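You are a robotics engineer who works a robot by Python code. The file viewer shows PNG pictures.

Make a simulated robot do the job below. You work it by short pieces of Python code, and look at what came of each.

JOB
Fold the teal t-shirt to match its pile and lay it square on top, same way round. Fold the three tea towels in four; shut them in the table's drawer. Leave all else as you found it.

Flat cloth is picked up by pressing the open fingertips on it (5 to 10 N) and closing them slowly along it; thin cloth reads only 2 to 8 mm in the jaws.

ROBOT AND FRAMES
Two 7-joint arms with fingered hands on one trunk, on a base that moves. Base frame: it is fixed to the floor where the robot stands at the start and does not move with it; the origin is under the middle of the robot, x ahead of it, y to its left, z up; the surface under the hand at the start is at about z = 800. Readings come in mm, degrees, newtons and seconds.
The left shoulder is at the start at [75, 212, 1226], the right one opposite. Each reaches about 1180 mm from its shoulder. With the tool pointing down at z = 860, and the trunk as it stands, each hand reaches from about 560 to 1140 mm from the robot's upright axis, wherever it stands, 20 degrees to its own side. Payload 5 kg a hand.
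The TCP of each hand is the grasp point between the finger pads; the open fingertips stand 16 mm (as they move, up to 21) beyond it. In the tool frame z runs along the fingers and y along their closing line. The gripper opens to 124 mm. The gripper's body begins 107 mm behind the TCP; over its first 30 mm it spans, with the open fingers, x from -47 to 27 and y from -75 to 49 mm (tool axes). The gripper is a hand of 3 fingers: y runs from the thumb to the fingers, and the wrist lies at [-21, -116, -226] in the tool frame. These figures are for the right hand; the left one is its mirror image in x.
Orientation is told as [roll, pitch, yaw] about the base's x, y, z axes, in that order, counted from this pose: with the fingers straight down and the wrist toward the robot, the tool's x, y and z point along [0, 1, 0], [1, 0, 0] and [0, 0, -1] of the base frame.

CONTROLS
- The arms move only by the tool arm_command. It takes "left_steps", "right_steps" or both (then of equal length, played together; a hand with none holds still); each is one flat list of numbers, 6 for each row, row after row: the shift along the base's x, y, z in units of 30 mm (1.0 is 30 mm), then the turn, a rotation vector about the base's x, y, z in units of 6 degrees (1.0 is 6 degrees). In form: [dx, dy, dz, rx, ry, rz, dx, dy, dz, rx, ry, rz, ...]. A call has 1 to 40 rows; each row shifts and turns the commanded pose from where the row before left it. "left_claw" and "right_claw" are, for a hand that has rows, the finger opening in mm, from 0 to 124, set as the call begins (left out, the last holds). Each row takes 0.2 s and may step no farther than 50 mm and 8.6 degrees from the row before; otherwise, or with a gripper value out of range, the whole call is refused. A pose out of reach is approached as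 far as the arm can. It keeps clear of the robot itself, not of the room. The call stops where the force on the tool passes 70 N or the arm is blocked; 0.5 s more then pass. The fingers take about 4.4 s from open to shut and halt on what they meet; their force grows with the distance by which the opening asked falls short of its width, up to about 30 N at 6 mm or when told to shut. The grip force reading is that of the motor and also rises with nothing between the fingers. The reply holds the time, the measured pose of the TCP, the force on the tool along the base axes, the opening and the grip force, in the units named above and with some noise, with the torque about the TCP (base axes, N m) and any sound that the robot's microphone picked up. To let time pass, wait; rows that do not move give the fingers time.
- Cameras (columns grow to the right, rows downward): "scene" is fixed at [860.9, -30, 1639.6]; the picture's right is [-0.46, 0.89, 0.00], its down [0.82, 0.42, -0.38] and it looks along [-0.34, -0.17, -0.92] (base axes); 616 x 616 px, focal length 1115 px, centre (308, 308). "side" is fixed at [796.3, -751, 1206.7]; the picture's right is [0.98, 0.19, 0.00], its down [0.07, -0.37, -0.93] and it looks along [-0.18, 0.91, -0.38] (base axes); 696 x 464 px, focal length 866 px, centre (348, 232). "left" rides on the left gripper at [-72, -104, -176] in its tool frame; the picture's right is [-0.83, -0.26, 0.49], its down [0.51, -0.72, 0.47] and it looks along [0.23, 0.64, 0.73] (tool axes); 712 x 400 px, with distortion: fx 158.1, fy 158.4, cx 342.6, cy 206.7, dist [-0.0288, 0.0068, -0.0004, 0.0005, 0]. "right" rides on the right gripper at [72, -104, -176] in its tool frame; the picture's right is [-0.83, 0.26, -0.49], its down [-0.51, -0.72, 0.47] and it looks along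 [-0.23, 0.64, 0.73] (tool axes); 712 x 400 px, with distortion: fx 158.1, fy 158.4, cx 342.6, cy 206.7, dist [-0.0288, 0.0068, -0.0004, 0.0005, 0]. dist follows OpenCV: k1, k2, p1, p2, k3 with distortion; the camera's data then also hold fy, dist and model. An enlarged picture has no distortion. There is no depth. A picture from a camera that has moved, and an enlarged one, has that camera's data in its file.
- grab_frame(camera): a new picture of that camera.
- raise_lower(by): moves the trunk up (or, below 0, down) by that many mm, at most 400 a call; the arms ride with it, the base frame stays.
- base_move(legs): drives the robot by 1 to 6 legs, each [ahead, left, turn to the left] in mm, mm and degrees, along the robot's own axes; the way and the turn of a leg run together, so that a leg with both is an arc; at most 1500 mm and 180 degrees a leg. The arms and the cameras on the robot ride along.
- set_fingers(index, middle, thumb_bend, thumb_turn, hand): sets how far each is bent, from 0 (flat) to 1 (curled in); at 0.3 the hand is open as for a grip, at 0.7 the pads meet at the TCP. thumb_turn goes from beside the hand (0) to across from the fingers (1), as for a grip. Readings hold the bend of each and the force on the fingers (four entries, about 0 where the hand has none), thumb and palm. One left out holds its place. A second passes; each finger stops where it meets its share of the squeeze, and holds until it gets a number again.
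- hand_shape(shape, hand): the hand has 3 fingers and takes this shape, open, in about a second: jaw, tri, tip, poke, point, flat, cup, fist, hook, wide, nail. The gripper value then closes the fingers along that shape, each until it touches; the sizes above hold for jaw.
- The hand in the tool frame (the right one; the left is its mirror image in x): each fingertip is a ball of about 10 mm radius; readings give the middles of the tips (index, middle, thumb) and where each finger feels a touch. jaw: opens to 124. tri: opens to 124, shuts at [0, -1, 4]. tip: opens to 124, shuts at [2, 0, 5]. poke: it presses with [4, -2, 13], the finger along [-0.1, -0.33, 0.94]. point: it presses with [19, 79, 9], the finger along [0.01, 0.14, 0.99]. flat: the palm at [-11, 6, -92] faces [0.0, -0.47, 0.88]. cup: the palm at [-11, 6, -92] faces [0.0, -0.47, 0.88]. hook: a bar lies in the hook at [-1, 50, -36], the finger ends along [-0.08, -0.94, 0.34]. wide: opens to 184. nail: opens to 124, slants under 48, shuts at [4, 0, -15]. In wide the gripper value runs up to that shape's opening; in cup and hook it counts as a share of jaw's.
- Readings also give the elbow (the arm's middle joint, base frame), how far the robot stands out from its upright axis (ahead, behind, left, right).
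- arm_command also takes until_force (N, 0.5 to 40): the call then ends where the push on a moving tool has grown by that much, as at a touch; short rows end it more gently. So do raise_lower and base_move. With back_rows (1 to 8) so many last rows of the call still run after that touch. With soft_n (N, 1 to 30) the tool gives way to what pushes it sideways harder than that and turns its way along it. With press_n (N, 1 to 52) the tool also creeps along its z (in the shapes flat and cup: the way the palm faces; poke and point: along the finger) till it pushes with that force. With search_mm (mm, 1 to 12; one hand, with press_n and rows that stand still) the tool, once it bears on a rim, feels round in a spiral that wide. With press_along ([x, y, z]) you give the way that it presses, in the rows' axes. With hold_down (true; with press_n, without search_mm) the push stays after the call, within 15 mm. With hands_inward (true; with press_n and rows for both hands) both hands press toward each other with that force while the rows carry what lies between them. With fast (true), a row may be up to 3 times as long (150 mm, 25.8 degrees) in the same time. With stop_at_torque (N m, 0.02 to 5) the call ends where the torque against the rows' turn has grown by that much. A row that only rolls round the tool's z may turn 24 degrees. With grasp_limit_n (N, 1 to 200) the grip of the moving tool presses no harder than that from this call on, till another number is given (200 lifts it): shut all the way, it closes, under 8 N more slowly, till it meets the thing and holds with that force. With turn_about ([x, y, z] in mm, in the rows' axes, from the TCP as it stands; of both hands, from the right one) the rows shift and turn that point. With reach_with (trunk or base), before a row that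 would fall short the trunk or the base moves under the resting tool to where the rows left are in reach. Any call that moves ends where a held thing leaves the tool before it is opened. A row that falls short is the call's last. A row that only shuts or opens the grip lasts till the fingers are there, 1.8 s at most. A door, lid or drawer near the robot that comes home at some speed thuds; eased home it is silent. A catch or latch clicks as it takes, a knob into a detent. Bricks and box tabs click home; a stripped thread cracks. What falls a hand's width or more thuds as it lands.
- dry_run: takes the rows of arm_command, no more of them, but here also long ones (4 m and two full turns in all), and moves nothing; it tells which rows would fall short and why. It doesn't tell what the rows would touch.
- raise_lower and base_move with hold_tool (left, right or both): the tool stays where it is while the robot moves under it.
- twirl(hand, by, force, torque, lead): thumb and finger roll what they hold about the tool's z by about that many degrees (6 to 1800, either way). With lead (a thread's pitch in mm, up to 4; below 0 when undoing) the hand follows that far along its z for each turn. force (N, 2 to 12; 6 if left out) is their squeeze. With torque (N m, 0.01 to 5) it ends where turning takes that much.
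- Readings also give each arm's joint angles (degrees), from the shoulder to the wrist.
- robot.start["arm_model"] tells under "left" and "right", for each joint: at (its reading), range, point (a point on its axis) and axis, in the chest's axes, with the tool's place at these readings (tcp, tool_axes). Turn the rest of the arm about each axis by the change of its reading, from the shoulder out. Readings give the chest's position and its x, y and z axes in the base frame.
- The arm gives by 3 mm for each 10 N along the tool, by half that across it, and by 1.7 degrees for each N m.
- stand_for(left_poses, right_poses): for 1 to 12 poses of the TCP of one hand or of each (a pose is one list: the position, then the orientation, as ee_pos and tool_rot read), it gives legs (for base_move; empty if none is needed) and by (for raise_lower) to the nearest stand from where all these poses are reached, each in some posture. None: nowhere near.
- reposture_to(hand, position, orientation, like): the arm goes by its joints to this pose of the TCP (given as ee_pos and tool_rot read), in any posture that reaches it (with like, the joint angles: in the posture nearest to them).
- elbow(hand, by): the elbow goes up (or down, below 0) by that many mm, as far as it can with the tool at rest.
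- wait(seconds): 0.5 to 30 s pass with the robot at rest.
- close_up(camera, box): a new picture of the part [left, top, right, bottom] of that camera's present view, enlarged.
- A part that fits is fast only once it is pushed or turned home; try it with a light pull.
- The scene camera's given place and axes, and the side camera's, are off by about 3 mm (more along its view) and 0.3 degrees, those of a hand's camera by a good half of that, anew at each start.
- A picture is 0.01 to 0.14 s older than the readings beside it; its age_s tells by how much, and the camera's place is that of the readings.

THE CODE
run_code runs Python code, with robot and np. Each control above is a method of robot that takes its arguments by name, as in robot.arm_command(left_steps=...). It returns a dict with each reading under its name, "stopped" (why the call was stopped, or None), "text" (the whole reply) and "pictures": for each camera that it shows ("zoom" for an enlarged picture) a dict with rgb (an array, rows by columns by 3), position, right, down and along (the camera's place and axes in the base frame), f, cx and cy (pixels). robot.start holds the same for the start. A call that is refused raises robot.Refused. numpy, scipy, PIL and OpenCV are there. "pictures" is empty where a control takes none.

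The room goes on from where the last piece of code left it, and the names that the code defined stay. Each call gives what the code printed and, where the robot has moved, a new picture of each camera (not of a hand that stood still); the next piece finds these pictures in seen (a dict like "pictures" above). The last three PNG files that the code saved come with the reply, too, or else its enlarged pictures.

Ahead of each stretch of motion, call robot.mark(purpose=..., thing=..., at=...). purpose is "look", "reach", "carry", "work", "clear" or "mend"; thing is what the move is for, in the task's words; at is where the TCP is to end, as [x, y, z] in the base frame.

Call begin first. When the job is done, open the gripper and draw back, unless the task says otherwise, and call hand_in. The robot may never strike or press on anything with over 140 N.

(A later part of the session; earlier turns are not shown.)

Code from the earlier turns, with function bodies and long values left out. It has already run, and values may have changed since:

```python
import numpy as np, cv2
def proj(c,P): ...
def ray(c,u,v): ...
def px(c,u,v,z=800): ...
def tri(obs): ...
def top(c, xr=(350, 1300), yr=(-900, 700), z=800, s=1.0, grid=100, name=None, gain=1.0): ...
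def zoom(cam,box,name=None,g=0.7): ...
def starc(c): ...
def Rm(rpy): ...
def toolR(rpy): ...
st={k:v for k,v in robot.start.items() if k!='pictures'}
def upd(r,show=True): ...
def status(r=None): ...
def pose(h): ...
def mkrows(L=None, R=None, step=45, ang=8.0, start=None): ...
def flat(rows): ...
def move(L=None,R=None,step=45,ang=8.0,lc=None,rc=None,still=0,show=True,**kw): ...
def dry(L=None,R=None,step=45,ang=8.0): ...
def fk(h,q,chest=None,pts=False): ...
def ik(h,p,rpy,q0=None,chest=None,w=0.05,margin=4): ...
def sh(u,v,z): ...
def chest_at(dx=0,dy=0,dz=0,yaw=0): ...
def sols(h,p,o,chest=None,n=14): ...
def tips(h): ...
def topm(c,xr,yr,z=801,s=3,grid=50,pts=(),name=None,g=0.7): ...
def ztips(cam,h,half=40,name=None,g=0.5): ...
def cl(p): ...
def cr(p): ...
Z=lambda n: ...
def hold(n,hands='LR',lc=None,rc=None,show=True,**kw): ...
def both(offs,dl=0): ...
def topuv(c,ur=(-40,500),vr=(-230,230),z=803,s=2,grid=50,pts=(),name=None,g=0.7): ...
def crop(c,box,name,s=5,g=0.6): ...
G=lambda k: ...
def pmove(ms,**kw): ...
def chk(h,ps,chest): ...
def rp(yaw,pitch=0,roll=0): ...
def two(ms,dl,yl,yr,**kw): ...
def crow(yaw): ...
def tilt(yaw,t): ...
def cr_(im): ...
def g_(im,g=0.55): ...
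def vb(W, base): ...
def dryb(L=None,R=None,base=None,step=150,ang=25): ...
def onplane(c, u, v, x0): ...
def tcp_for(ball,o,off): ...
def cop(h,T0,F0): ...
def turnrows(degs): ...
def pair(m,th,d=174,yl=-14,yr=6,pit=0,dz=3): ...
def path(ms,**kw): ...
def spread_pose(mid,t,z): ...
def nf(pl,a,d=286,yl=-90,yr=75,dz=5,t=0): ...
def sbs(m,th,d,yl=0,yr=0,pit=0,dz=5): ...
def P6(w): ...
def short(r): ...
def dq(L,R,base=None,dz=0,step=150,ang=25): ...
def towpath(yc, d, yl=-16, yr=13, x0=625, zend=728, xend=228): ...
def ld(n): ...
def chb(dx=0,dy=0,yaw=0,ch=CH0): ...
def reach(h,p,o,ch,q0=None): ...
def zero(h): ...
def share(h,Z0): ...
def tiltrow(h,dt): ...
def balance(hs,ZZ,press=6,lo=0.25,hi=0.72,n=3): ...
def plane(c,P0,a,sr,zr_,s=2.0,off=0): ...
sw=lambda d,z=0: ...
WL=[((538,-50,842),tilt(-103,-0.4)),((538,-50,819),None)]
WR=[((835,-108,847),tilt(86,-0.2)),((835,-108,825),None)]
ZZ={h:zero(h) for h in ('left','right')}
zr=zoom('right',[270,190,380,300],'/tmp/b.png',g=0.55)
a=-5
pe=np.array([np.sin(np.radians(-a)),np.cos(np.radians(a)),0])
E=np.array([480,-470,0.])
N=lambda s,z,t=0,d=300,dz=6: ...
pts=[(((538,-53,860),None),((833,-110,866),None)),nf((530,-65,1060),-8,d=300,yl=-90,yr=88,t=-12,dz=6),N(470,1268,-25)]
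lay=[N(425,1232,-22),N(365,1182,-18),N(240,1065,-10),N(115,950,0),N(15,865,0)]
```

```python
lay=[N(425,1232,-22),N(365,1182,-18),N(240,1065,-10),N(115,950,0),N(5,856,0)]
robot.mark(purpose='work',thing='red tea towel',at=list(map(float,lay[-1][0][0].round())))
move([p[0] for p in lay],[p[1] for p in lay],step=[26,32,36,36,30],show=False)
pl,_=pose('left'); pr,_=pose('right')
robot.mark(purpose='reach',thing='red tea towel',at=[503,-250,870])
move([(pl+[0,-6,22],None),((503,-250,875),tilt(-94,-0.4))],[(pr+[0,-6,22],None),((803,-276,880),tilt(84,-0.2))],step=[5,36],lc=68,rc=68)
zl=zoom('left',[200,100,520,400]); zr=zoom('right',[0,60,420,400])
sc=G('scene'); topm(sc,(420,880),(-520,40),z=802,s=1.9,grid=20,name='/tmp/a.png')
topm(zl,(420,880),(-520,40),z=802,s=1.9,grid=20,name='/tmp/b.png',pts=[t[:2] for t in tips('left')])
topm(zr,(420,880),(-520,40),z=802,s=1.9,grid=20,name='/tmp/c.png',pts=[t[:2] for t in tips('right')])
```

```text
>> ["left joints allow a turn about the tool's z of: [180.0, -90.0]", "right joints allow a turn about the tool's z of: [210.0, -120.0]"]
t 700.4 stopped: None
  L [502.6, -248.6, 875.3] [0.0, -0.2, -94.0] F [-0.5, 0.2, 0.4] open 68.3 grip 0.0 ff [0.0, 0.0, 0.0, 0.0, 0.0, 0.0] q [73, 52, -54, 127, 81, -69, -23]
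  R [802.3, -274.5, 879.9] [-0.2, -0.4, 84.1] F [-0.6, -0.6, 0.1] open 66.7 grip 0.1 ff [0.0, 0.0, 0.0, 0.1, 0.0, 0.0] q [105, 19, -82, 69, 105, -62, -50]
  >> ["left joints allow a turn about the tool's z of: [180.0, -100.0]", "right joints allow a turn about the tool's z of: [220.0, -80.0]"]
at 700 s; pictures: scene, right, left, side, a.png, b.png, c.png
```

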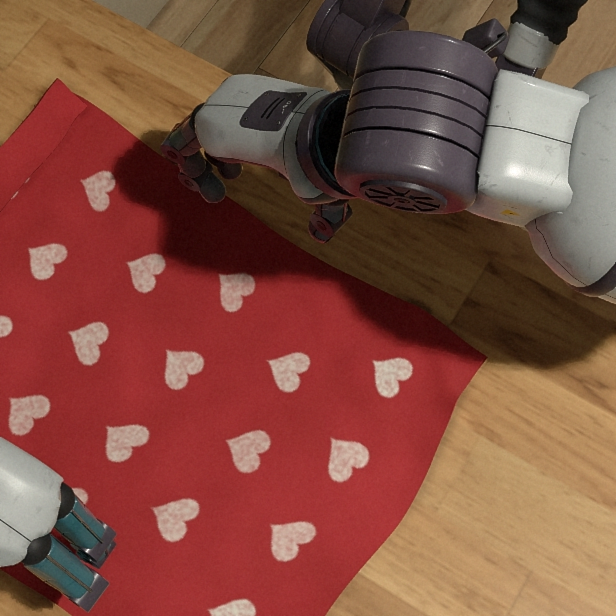

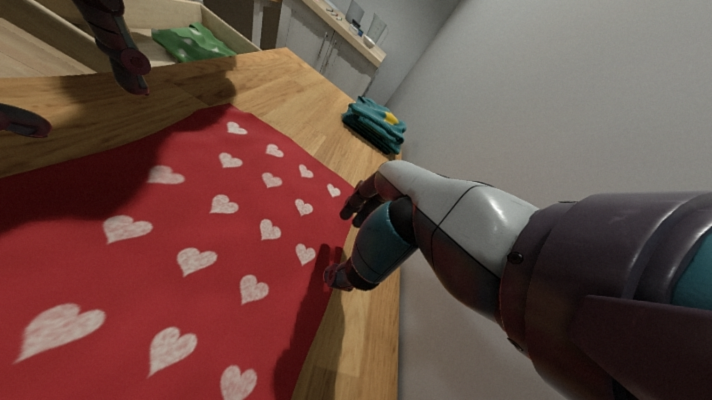

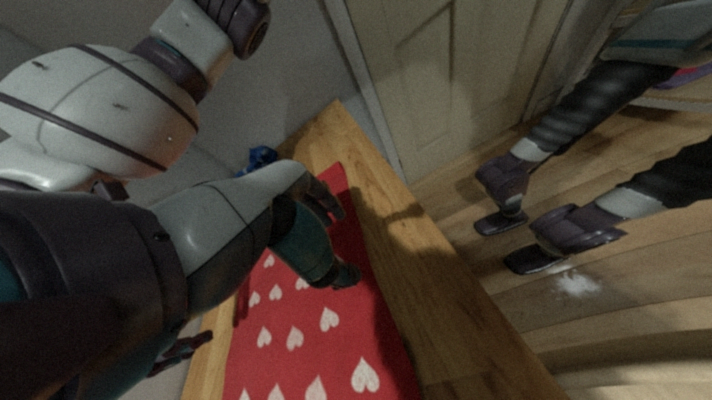

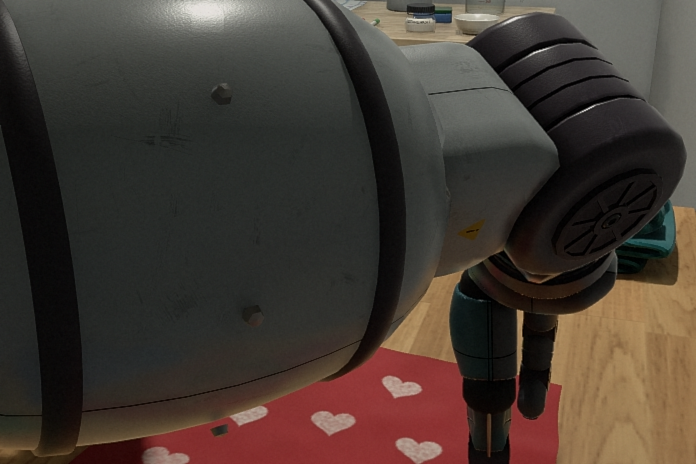

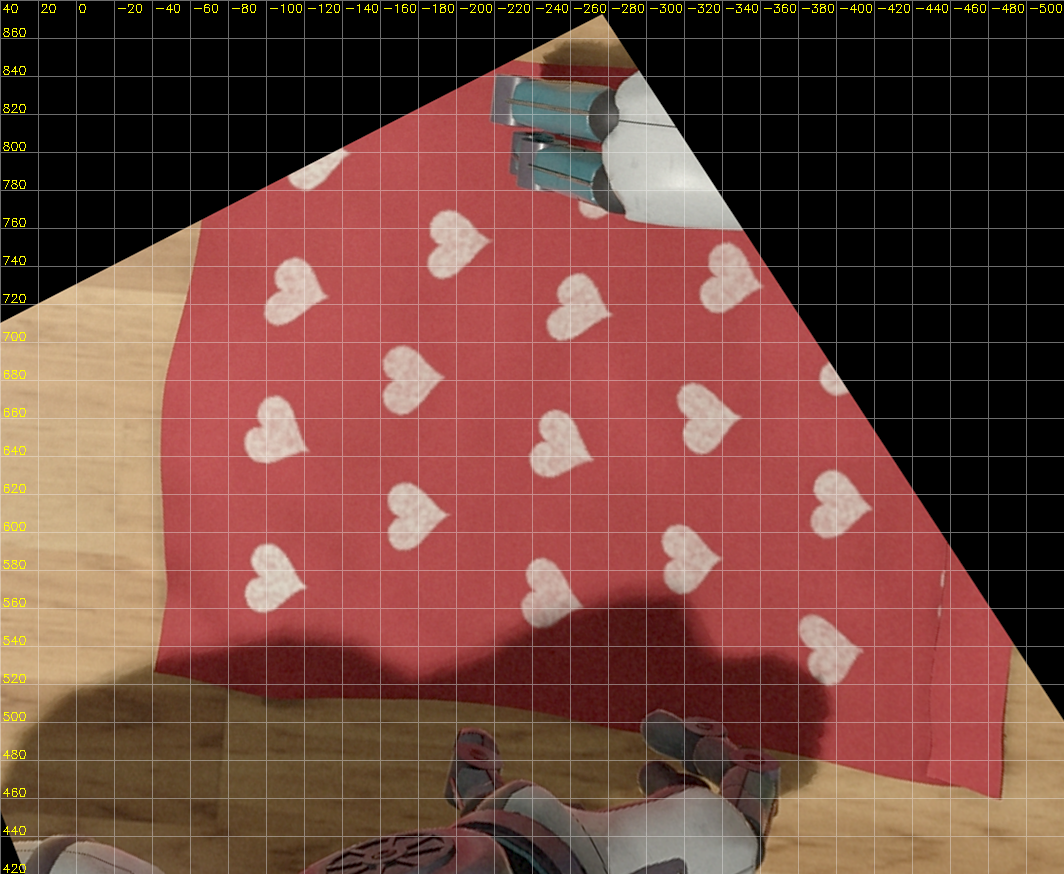

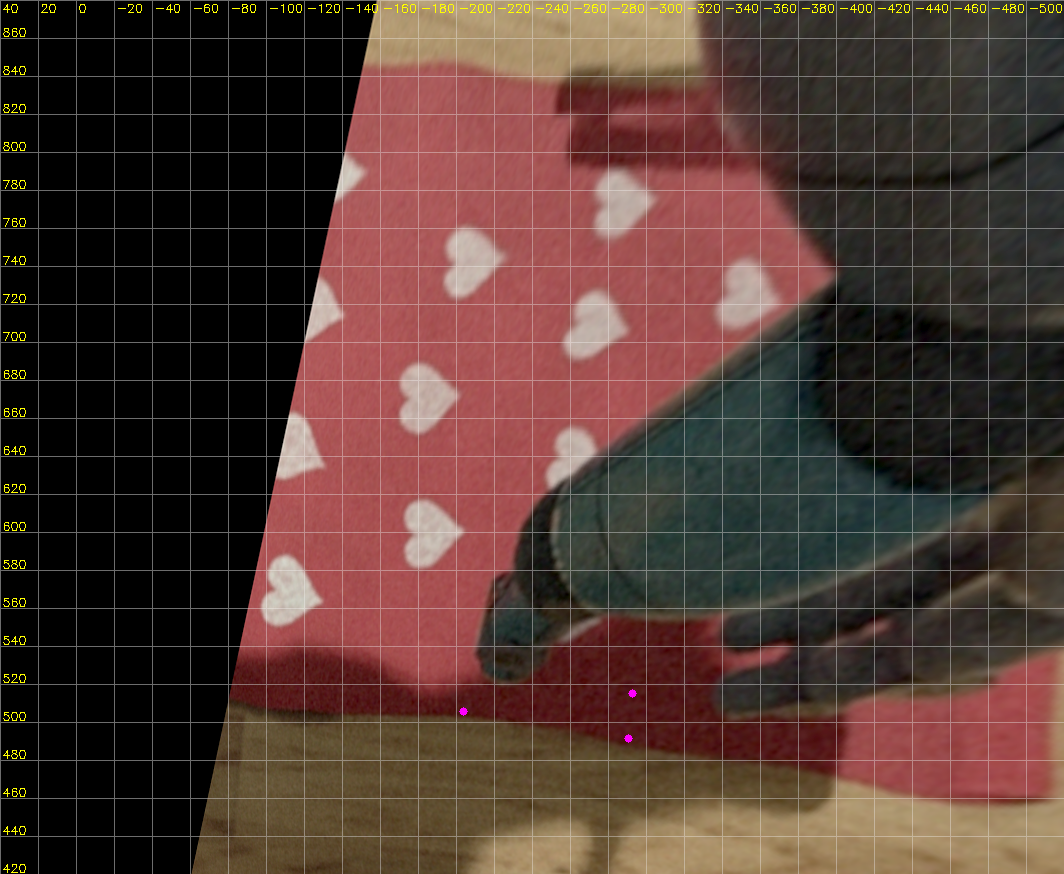

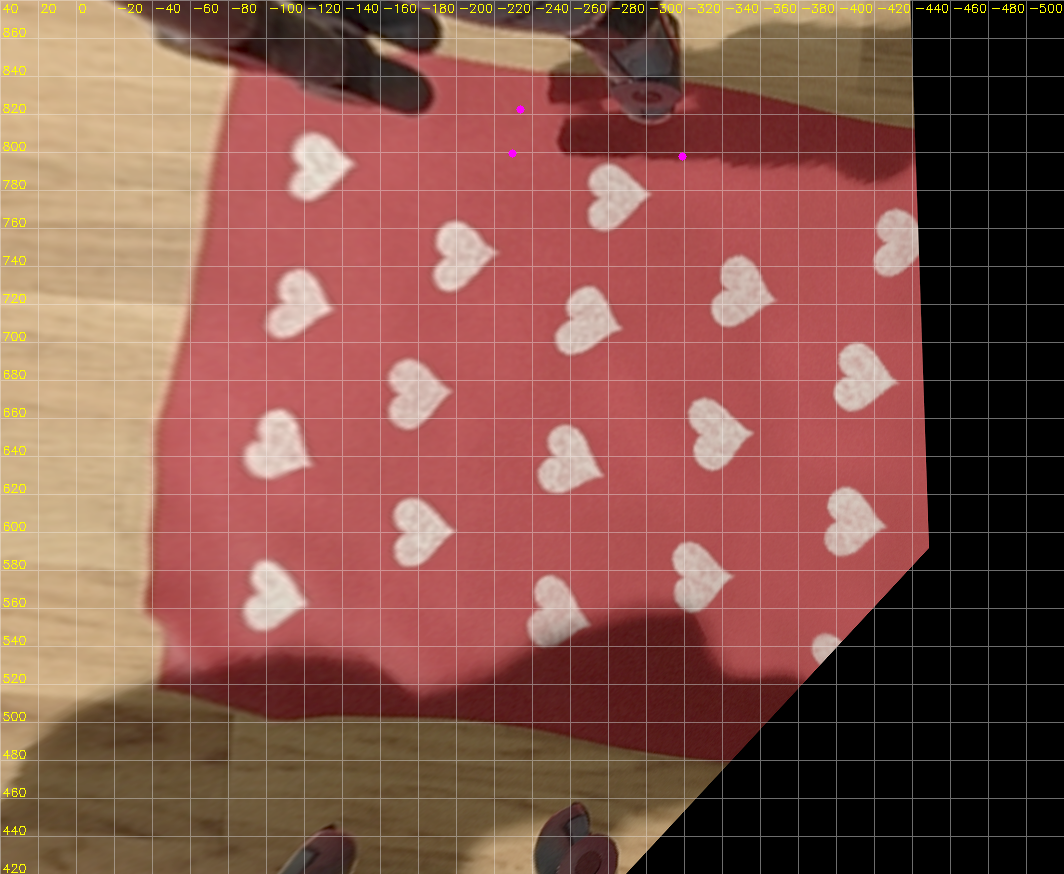

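```python
status()
```

```text
t 700.4 stopped: None
  L [502.6, -248.6, 875.3] [0.0, -0.2, -94.0] F [-0.5, 0.2, 0.4] open 68.3 grip 0.0 ff [0.0, 0.0, 0.0, 0.0, 0.0, 0.0] q [73, 52, -54, 127, 81, -69, -23]
  R [802.3, -274.5, 879.9] [-0.2, -0.4, 84.1] F [-0.6, -0.6, 0.1] open 66.7 grip 0.1 ff [0.0, 0.0, 0.0, 0.1, 0.0, 0.0] q [105, 19, -82, 69, 105, -62, -50]
at 700 s; pictures: none, as the robot has not moved
```

```python
S=G('scene'); D=G('side'); Lc=G('left'); Rc=G('right')
from PIL import Image
def sv(c,name,g=0.7,s=1):
    im=Image.fromarray(np.clip(255*(c['rgb']/255.)**g,0,255).astype(np.uint8))
    if s!=1: im=im.resize((int(im.width*s),int(im.height*s)),Image.LANCZOS)
    im.save(name)
sv(S,'s.png',s=1.5); sv(D,'d.png',s=1.5)
a=topm(Lc,(420,900),(-520,20),s=1.6,pts=[(514,-276),(812,-304)])
b=topm(Rc,(420,900),(-520,20),s=1.6,pts=[(514,-276),(812,-304)])
Image.fromarray(np.hstack([a,b])).save('lr.png')
```

```text
at 700 s; pictures: s.png, d.png, lr.png
```

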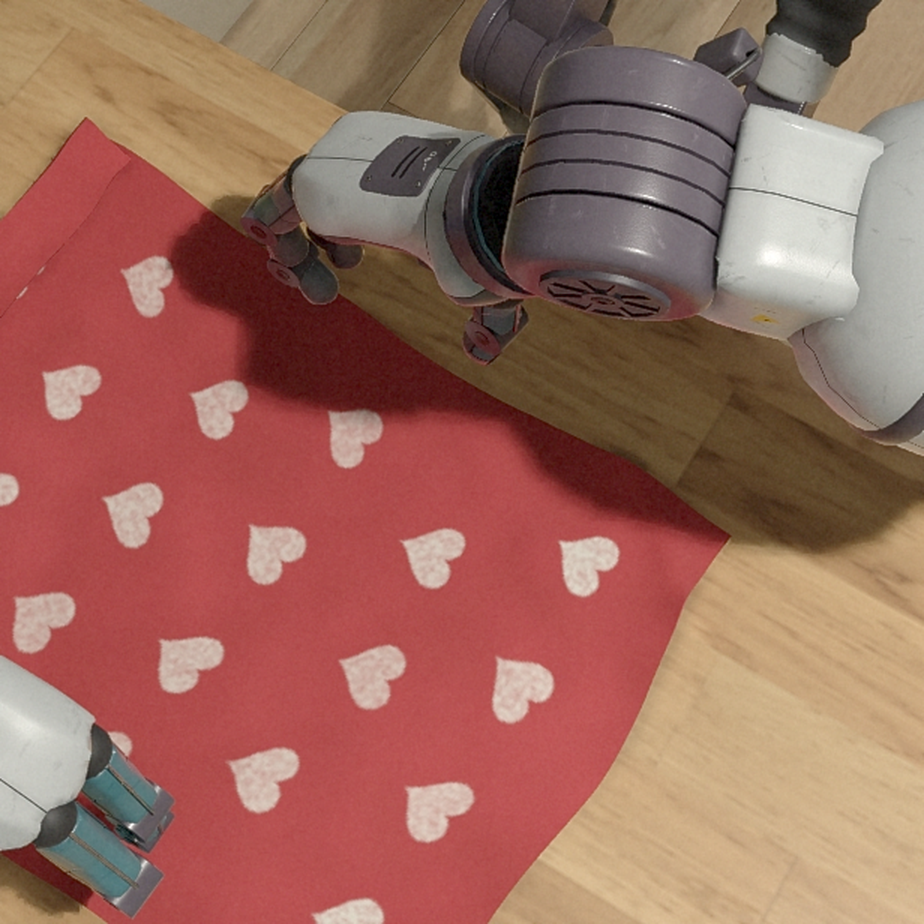

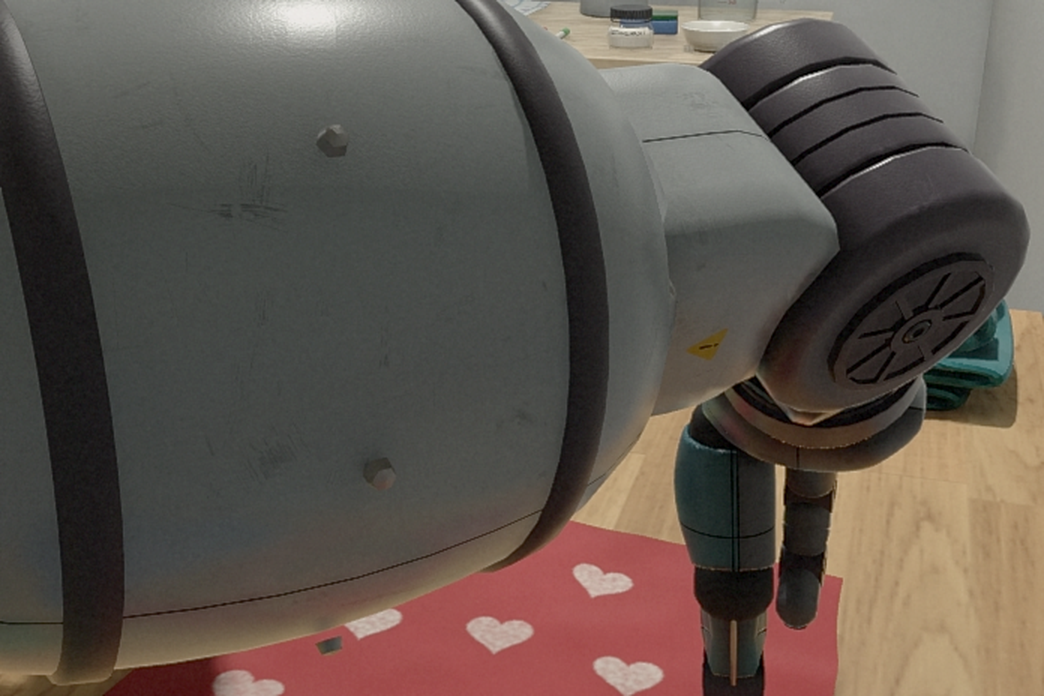

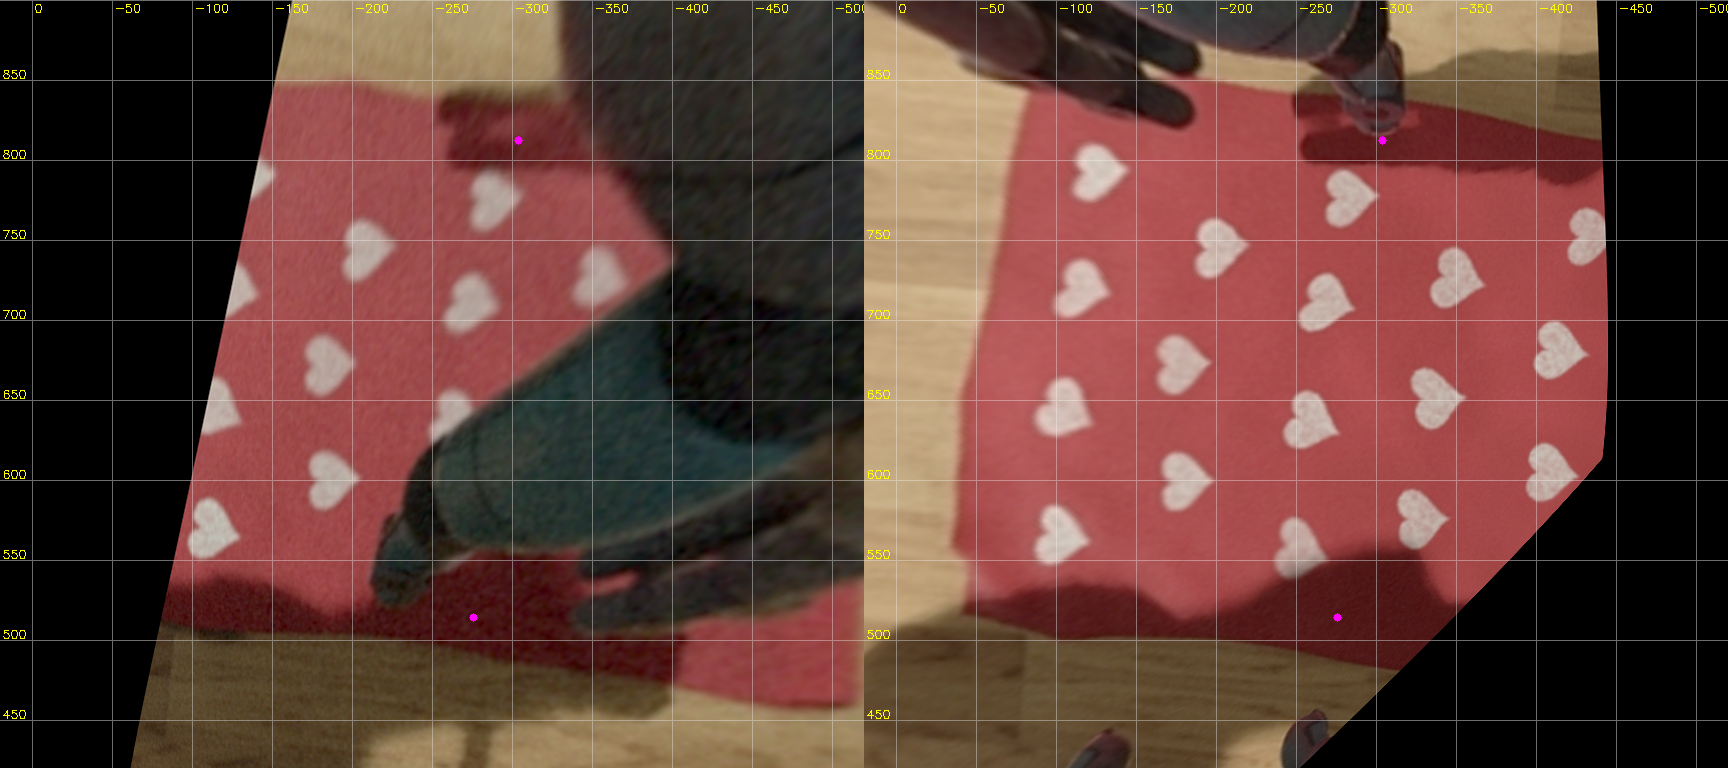

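```python
robot.mark(purpose='reach',thing='red tea towel',at=[514,-277,814])
L=[((513,-277,835),tilt(-97,-0.4)),((513,-277,819),tilt(-97,-0.4))]
R=[((813,-304,841),tilt(83,-0.2)),((813,-304,825),tilt(83,-0.2))]
print(dq(L,R))
move(L,R,step=25,lc=68,rc=68)
hold(4,press_n=7)
print(st['left_fingertips'],st['right_fingertips'])
```

```text
['every row is in reach']
t 702.3 stopped: None
  L [512.9, -278.2, 818.9] [0.0, -0.6, -96.7] F [-0.5, 0.2, 0.5] open 68.3 grip 0.2 ff [0.1, 0.1, 0.0, 0.0, 0.0, 0.0] q [70, 47, -57, 121, 78, -67, -28]
  R [813.6, -306.0, 825.2] [0.3, -0.1, 83.0] F [-0.7, -0.4, 0.2] open 66.7 grip 0.0 ff [0.0, 0.1, 0.1, 0.1, 0.1, 0.0] q [102, 19, -82, 64, 105, -61, -56]
  >> ["left joints allow a turn about the tool's z of: [180.0, -110.0]", "right joints allow a turn about the tool's z of: [220.0, -60.0]"]
t 703.6 stopped: None
  L [513.0, -278.2, 813.9] [0.1, -0.5, -96.7] F [0.2, -0.4, 6.4] open 68.3 grip 0.0 ff [0.0, 0.1, 0.0, 0.1, 3.6, 0.1] q [70, 47, -57, 121, 78, -67, -29]
  R [813.8, -305.5, 820.1] [0.0, -0.3, 83.1] F [-1.6, -0.4, 6.8] open 68.0 grip 0.0 ff [0.0, 0.1, 0.0, 0.0, 0.1, 0.0] q [102, 19, -82, 63, 105, -61, -56]
[[-8.1, 42.9, 5.3], [15.6, 42.7, 5.0], [0.0, -44.9, 4.5]] [[7.8, 44.1, 5.1], [-15.6, 43.0, 4.2], [0.1, -45.1, 2.4]]
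at 704 s; pictures: scene, right, left, side
```

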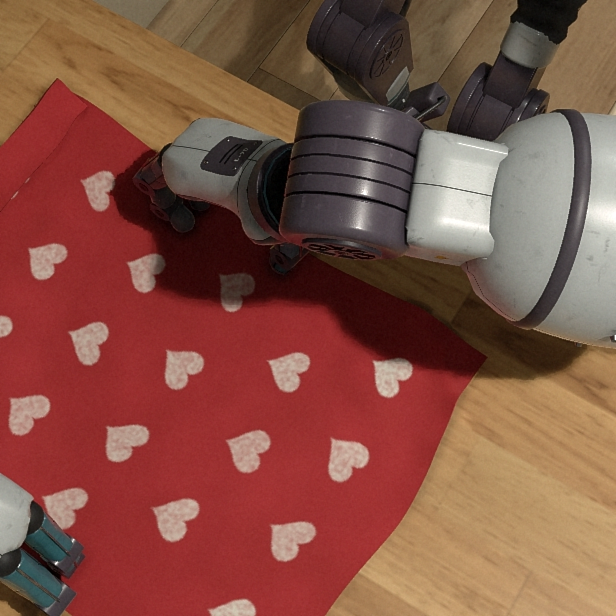

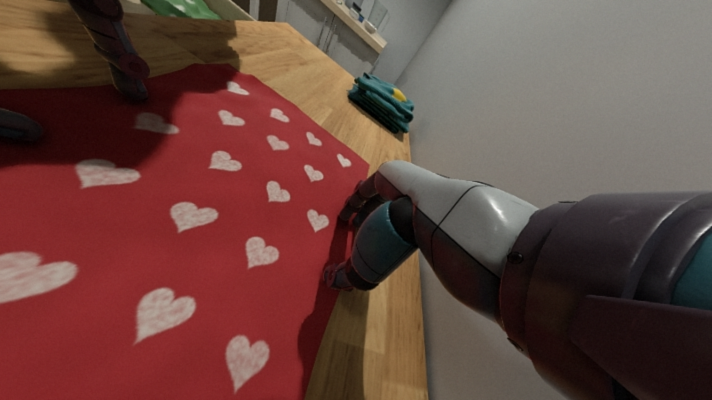

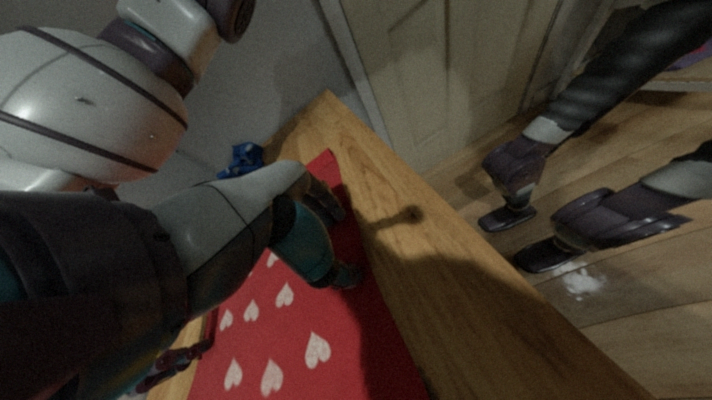

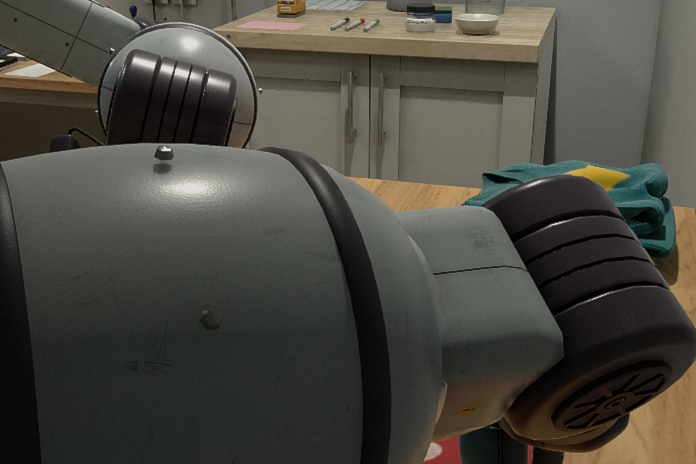

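```python
hold(10,lc=0,rc=0,press_n=7)
print(st['left_fingertips'],st['right_fingertips'])
```

```text
t 709.0 stopped: None
  L [512.7, -277.9, 814.4] [0.0, -0.5, -96.8] F [-0.1, 1.3, 6.2] open 0.0 grip 30.2 ff [0.0, 0.1, 0.0, 0.1, 1.9, 0.1] q [70, 47, -57, 121, 78, -67, -29]
  R [813.8, -306.1, 820.2] [0.1, 0.0, 83.1] F [-1.0, -1.6, 8.8] open 0.0 grip 29.9 ff [0.0, 0.0, 0.0, 0.1, 1.6, 0.0] q [102, 19, -82, 63, 105, -61, -56]
[[-9.1, 1.6, 4.4], [17.1, -1.3, 3.1], [1.1, -13.0, 3.9]] [[8.9, 3.4, 5.2], [-15.7, 2.1, 3.5], [-0.5, -12.1, 4.3]]
at 709 s; pictures: scene, right, left, side
```

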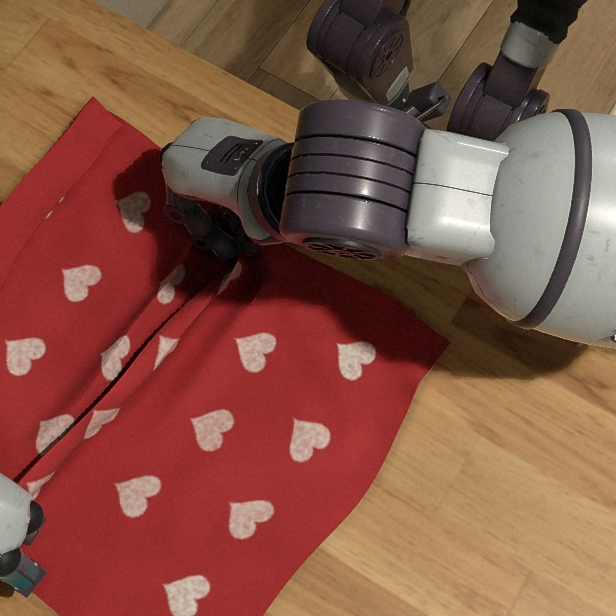

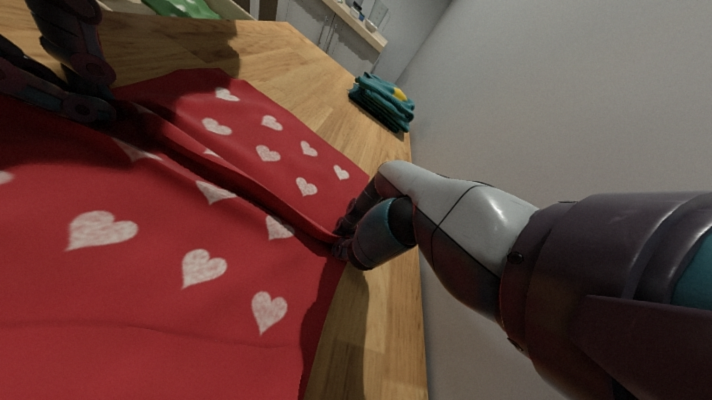

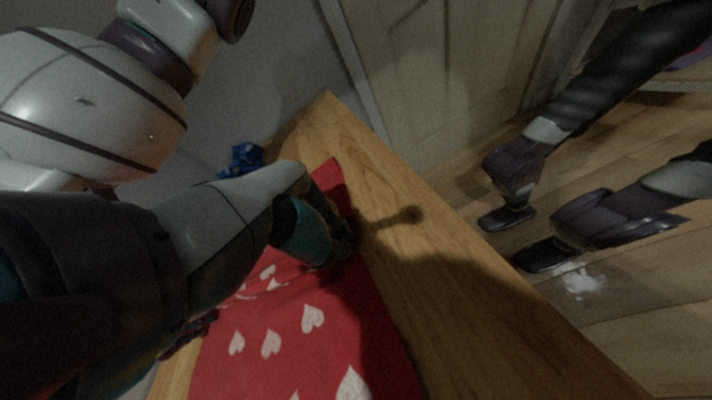

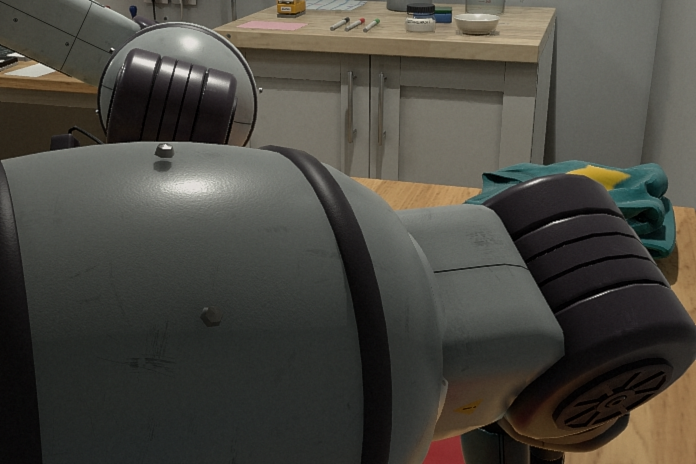

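```python
pl0=np.array([512.7,-277.9,814.4]); pr0=np.array([813.8,-306.1,820.2])
dvec=pr0-pl0; print(np.linalg.norm(dvec[:2]),np.degrees(np.arctan2(dvec[1],dvec[0])))
def PR(dy,z,dx=0,t=0):
    o=np.array([dx+0.094*dy,dy,z-814.4])
    return (pl0+o,tilt(-96.8,t)),(pr0+o,tilt(83.1,-t))
W=[PR(0,865),PR(40,960),PR(120,1085)]
print(dq([w[0] for w in W],[w[1] for w in W]))
W2=W+[PR(100,1040),PR(-180,830)]
print(dq([w[0] for w in W2],[w[1] for w in W2]))
robot.mark(purpose='work',thing='red tea towel',at=[524,-158,1085])
move([W[0][0]],[W[0][1]],step=18)
print(st['left_fingertips'],st['right_fingertips'])
```

```text
302.4176747480212 -5.350519768938617
['every row is in reach']
['every row is in reach']
t 710.1 stopped: None
  L [513.6, -278.0, 862.3] [-0.2, -0.1, -96.8] F [-0.6, 0.6, 0.2] open 0.0 grip 30.1 ff [0.0, 0.1, 0.1, 0.0, 0.0, 0.0] q [74, 47, -55, 123, 80, -71, -26]
  R [813.1, -305.1, 866.8] [0.2, -0.1, 83.1] F [-1.0, -0.4, 0.0] open 0.0 grip 30.6 ff [0.0, 0.1, 0.0, 0.0, 0.0, 0.0] q [105, 20, -82, 66, 106, -63, -53]
  >> ["left joints allow a turn about the tool's z of: [180.0, -100.0]", "right joints allow a turn about the tool's z of: [230.0, -70.0]"]
[[-8.5, 2.1, 3.9], [17.1, -1.3, 3.1], [1.1, -13.0, 3.9]] [[8.9, 3.4, 5.2], [-15.7, 2.1, 3.5], [-0.5, -12.1, 4.3]]
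at 710 s; pictures: scene, right, left, side
```

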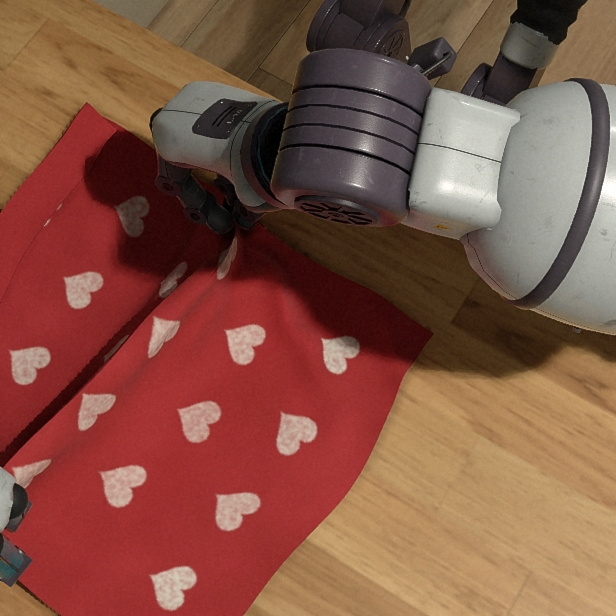

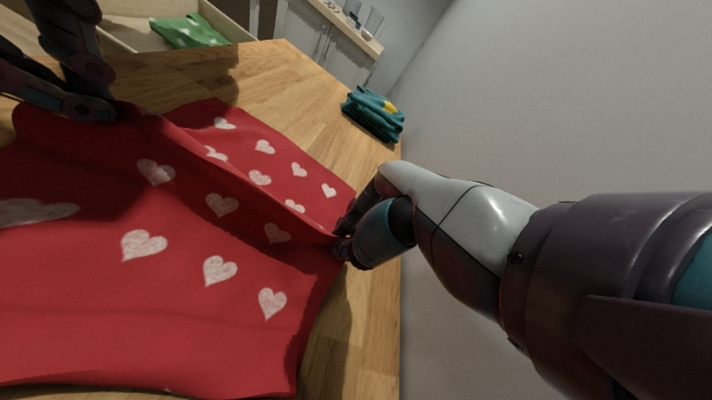

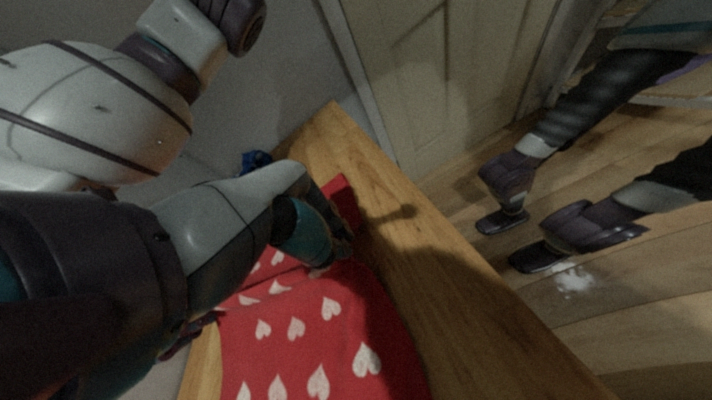

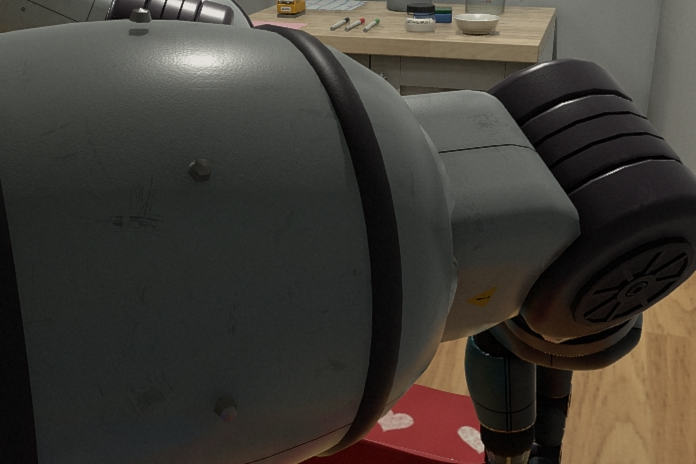

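```python
move([w[0] for w in W[1:]],[w[1] for w in W[1:]],step=28,still=2)
print(st['left_fingertips'],st['right_fingertips'])
```

```text
t 713.0 stopped: None
  L [523.5, -158.1, 1084.6] [0.2, 0.1, -96.9] F [-0.3, 0.1, 0.3] open 0.0 grip 30.4 ff [0.0, 0.0, 0.1, 0.1, 0.0, 0.0] q [87, 58, -40, 126, 106, -84, -26]
  R [826.0, -186.4, 1090.6] [0.1, -0.1, 83.2] F [-0.8, -0.3, 0.0] open 0.0 grip 29.8 ff [0.1, 0.0, 0.0, 0.0, 0.1, 0.0] q [119, 9, -78, 60, 108, -72, -42]
  >> ["left joints allow a turn about the tool's z of: [160.0, -70.0]", "right joints allow a turn about the tool's z of: [180.0, -40.0]"]
[[-9.2, 2.5, 5.7], [17.1, -1.3, 3.1], [1.1, -13.0, 3.9]] [[8.9, 3.4, 5.2], [-15.7, 2.1, 3.5], [-0.5, -12.1, 4.3]]
at 713 s; pictures: scene, right, left, side
```

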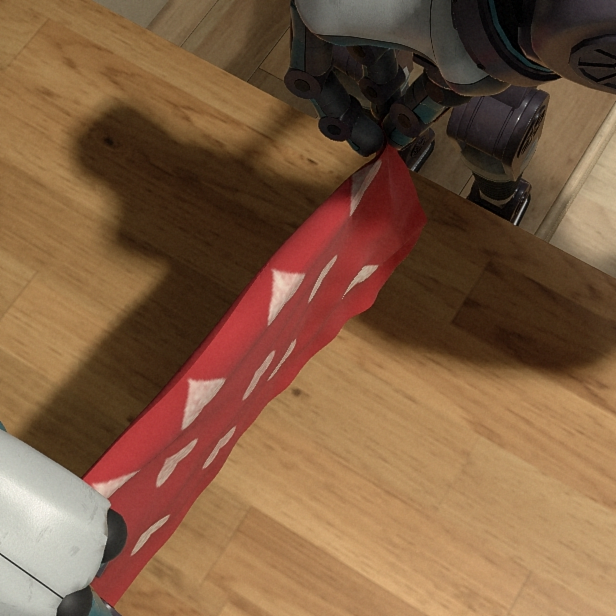

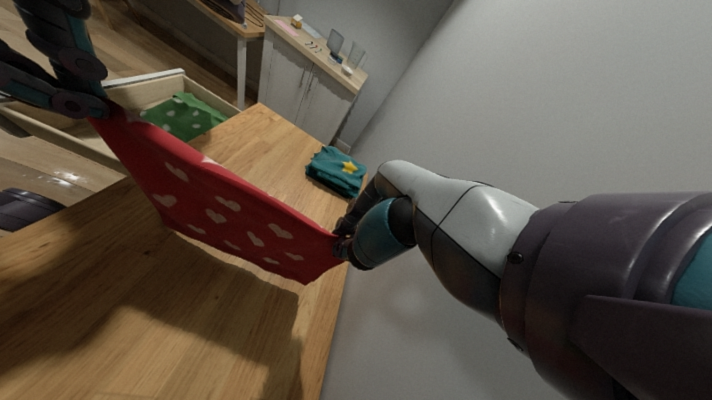

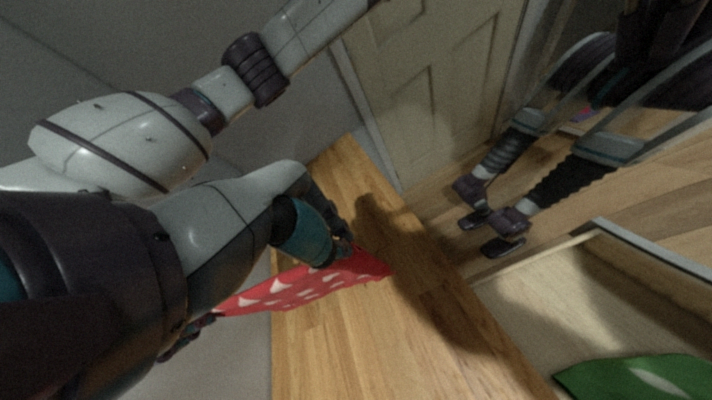

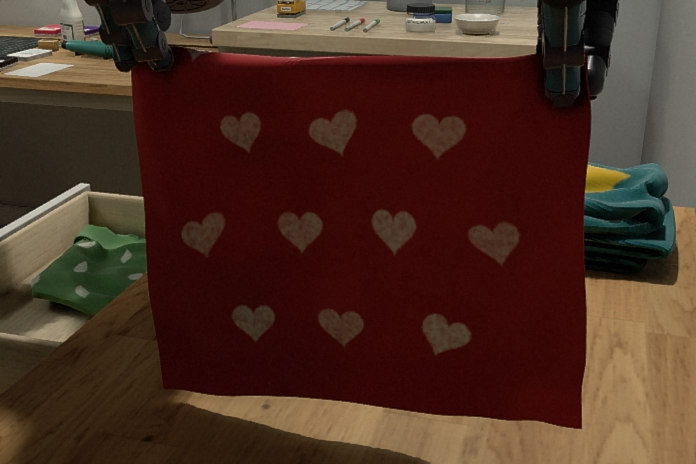

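```python
D=G('side'); S=G('scene')
pl=np.array(st['left_ee_pos']); pr=np.array(st['right_ee_pos'])
n=np.cross(pr-pl,[0,0,1]); n/=np.linalg.norm(n)
def onpl(c,u,v,p0,n):
    d=ray(c,u,v); p=np.asarray(c['position']); return np.round(p+d*np.dot(p0-p,n)/np.dot(d,n),1)
for uv in [(163,388),(350,402),(581,428),(132,68),(590,100),(350,57)]:
    print(uv,onpl(D,*uv,pl,n))
z=zoom('scene',[250,120,470,380],'z1.png')
z=zoom('left',[200,220,420,340],'z2.png')
z=zoom('right',[80,90,360,300],'z3.png')
```

```text
(163, 388) [ 518.1 -157.6  801.3]
(350, 402) [ 684.4 -173.2  818.4]
(581, 428) [ 861.9 -189.8  829.1]
(132, 68) [ 517.5 -157.5 1076.4]
(590, 100) [ 843.2 -188.  1074.9]
(350, 57) [ 684.2 -173.1 1093.6]
at 717 s; pictures: z1.png, z2.png, z3.png
```

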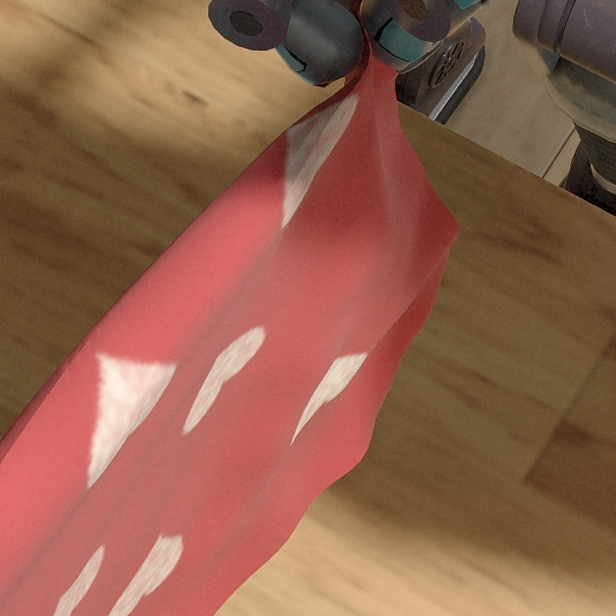

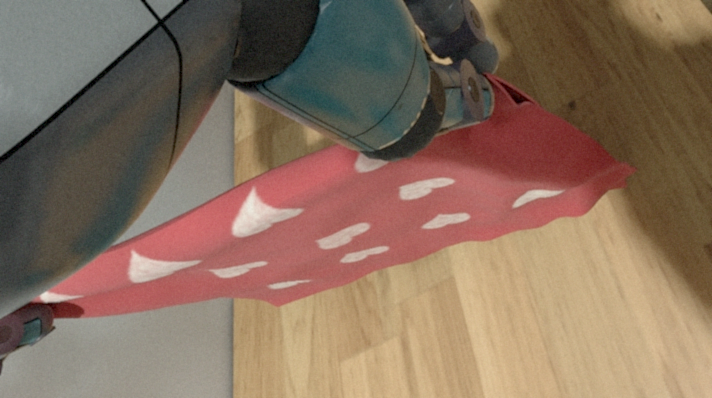

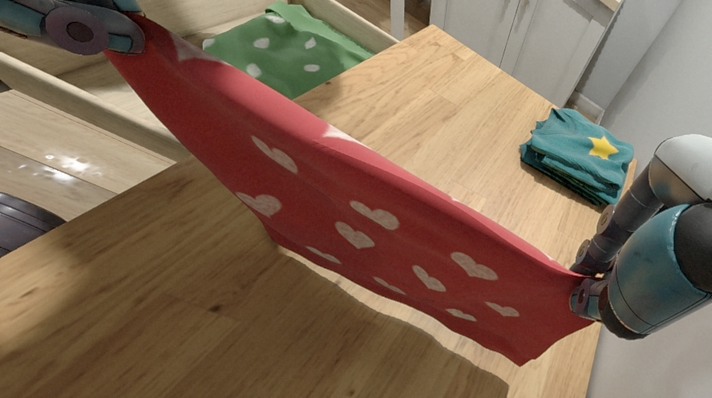

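```python
zs=zoom('scene',[250,120,470,380]); zl=zoom('left',[200,220,420,340]); zr=zoom('right',[80,90,360,300])
print('near',tri([(D,163,388),(zr,277,245)]))
print('far',tri([(D,581,428),(zr,520,367)]))
print('near +y half',tri([(zs,458,230),(zl,633,172)]))
print('far L',tri([(D,581,428),(zl,279,305)]))
```

```text
near (array([ 521.5, -145.5,  791. ]), [9.0, 9.0])
far (array([ 861. , -210.8,  843.8]), [1.7, 1.7])
near +y half (array([ 504.1, -122.2,  935.8]), [0.9, 0.9])
far L (array([ 863.5, -209.1,  846.6]), [5.5, 5.5])
at 717 s; pictures: 1024_zoom.png, 1025_zoom.png, 1026_zoom.png
```

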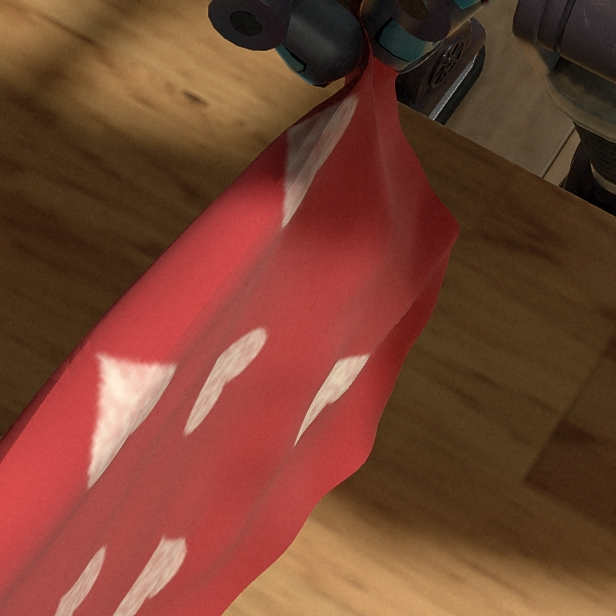

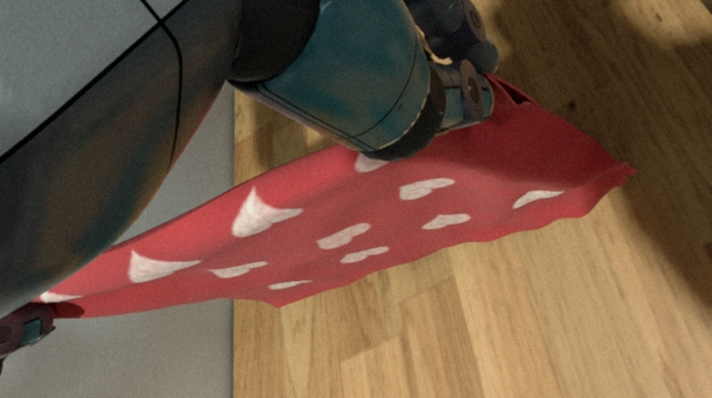

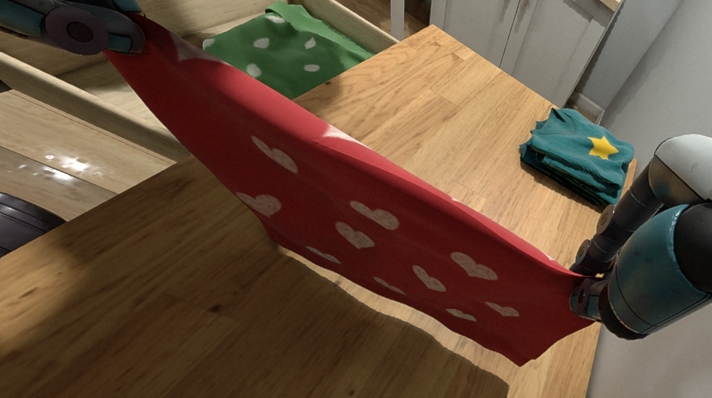

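```python
for nm,a,b in [('row3 2nd',(130,400),(258,215)),('row2 1st',(228,375),(425,187)),('row2 2nd',(85,580),(343,236)),('row1 1st',(330,390),(538,199)),('row1 2nd',(160,580),(445,221)),('edge',(365,455),(585,215)),('edge2',(285,552),(490,240))]:
    print(nm,tri([(zs,*a),(zl,*b)]))
for nm,a,b in [('r4 1st',(241,131),(275,155)),('r4 2nd',(334,131),(375,215)),('r4 3rd',(439,134),(473,266)),('r5 1',(204,233),(258,205)),('r5 2',(301,230),(355,235)),('r5 3',(394,230),(428,277)),('r5 4',(494,241),(502,310)),('r6 1',(254,321),(323,255)),('r6 2',(341,326),(388,285)),('r6 3',(446,332),(460,314))]:
    print(nm,tri([(D,*a),(zr,*b)]))
z=zoom('scene',[340,130,450,330],'z1.png',0.6)
z=zoom('left',[320,230,410,300],'z2.png',0.6)
```

```text
row3 2nd (array([ 649.9, -155.2, 1078.5]), [3.5, 3.5])
row2 1st (array([ 602.7, -153.2, 1001.7]), [4.5, 4.5])
row2 2nd (array([ 669.2, -160.2,  995.1]), [3.5, 3.5])
row1 1st (array([ 566.1, -136.4,  932. ]), [3.4, 3.4])
row1 2nd (array([ 637.7, -157.2,  923.8]), [5.6, 5.6])
edge (array([ 557.3, -126.2,  875.1]), [4.2, 4.2])
edge2 (array([ 612.5, -130.7,  920.5]), [6.8, 6.8])
r4 1st (array([ 599.3, -158.6, 1033.3]), [0.2, 0.2])
r4 2nd (array([ 673.7, -177.2, 1042.3]), [0.0, 0.0])
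r4 3rd (array([ 748.2, -189.1, 1047.6]), [0.2, 0.2])
r5 1 (array([ 569.1, -164.9,  951.4]), [1.5, 1.5])
r5 2 (array([ 645.3, -163.8,  959.9]), [0.5, 0.5])
r5 3 (array([ 718.4, -182.5,  973.2]), [0.3, 0.3])
r5 4 (array([ 790.7, -189.5,  973.8]), [1.7, 1.7])
r6 1 (array([ 606.5, -165.1,  878.7]), [1.7, 1.7])
r6 2 (array([ 678.9, -176.2,  888. ]), [1.0, 1.0])
r6 3 (array([ 760.3, -184.2,  896. ]), [1.6, 1.6])
at 717 s; pictures: z1.png, z2.png
```

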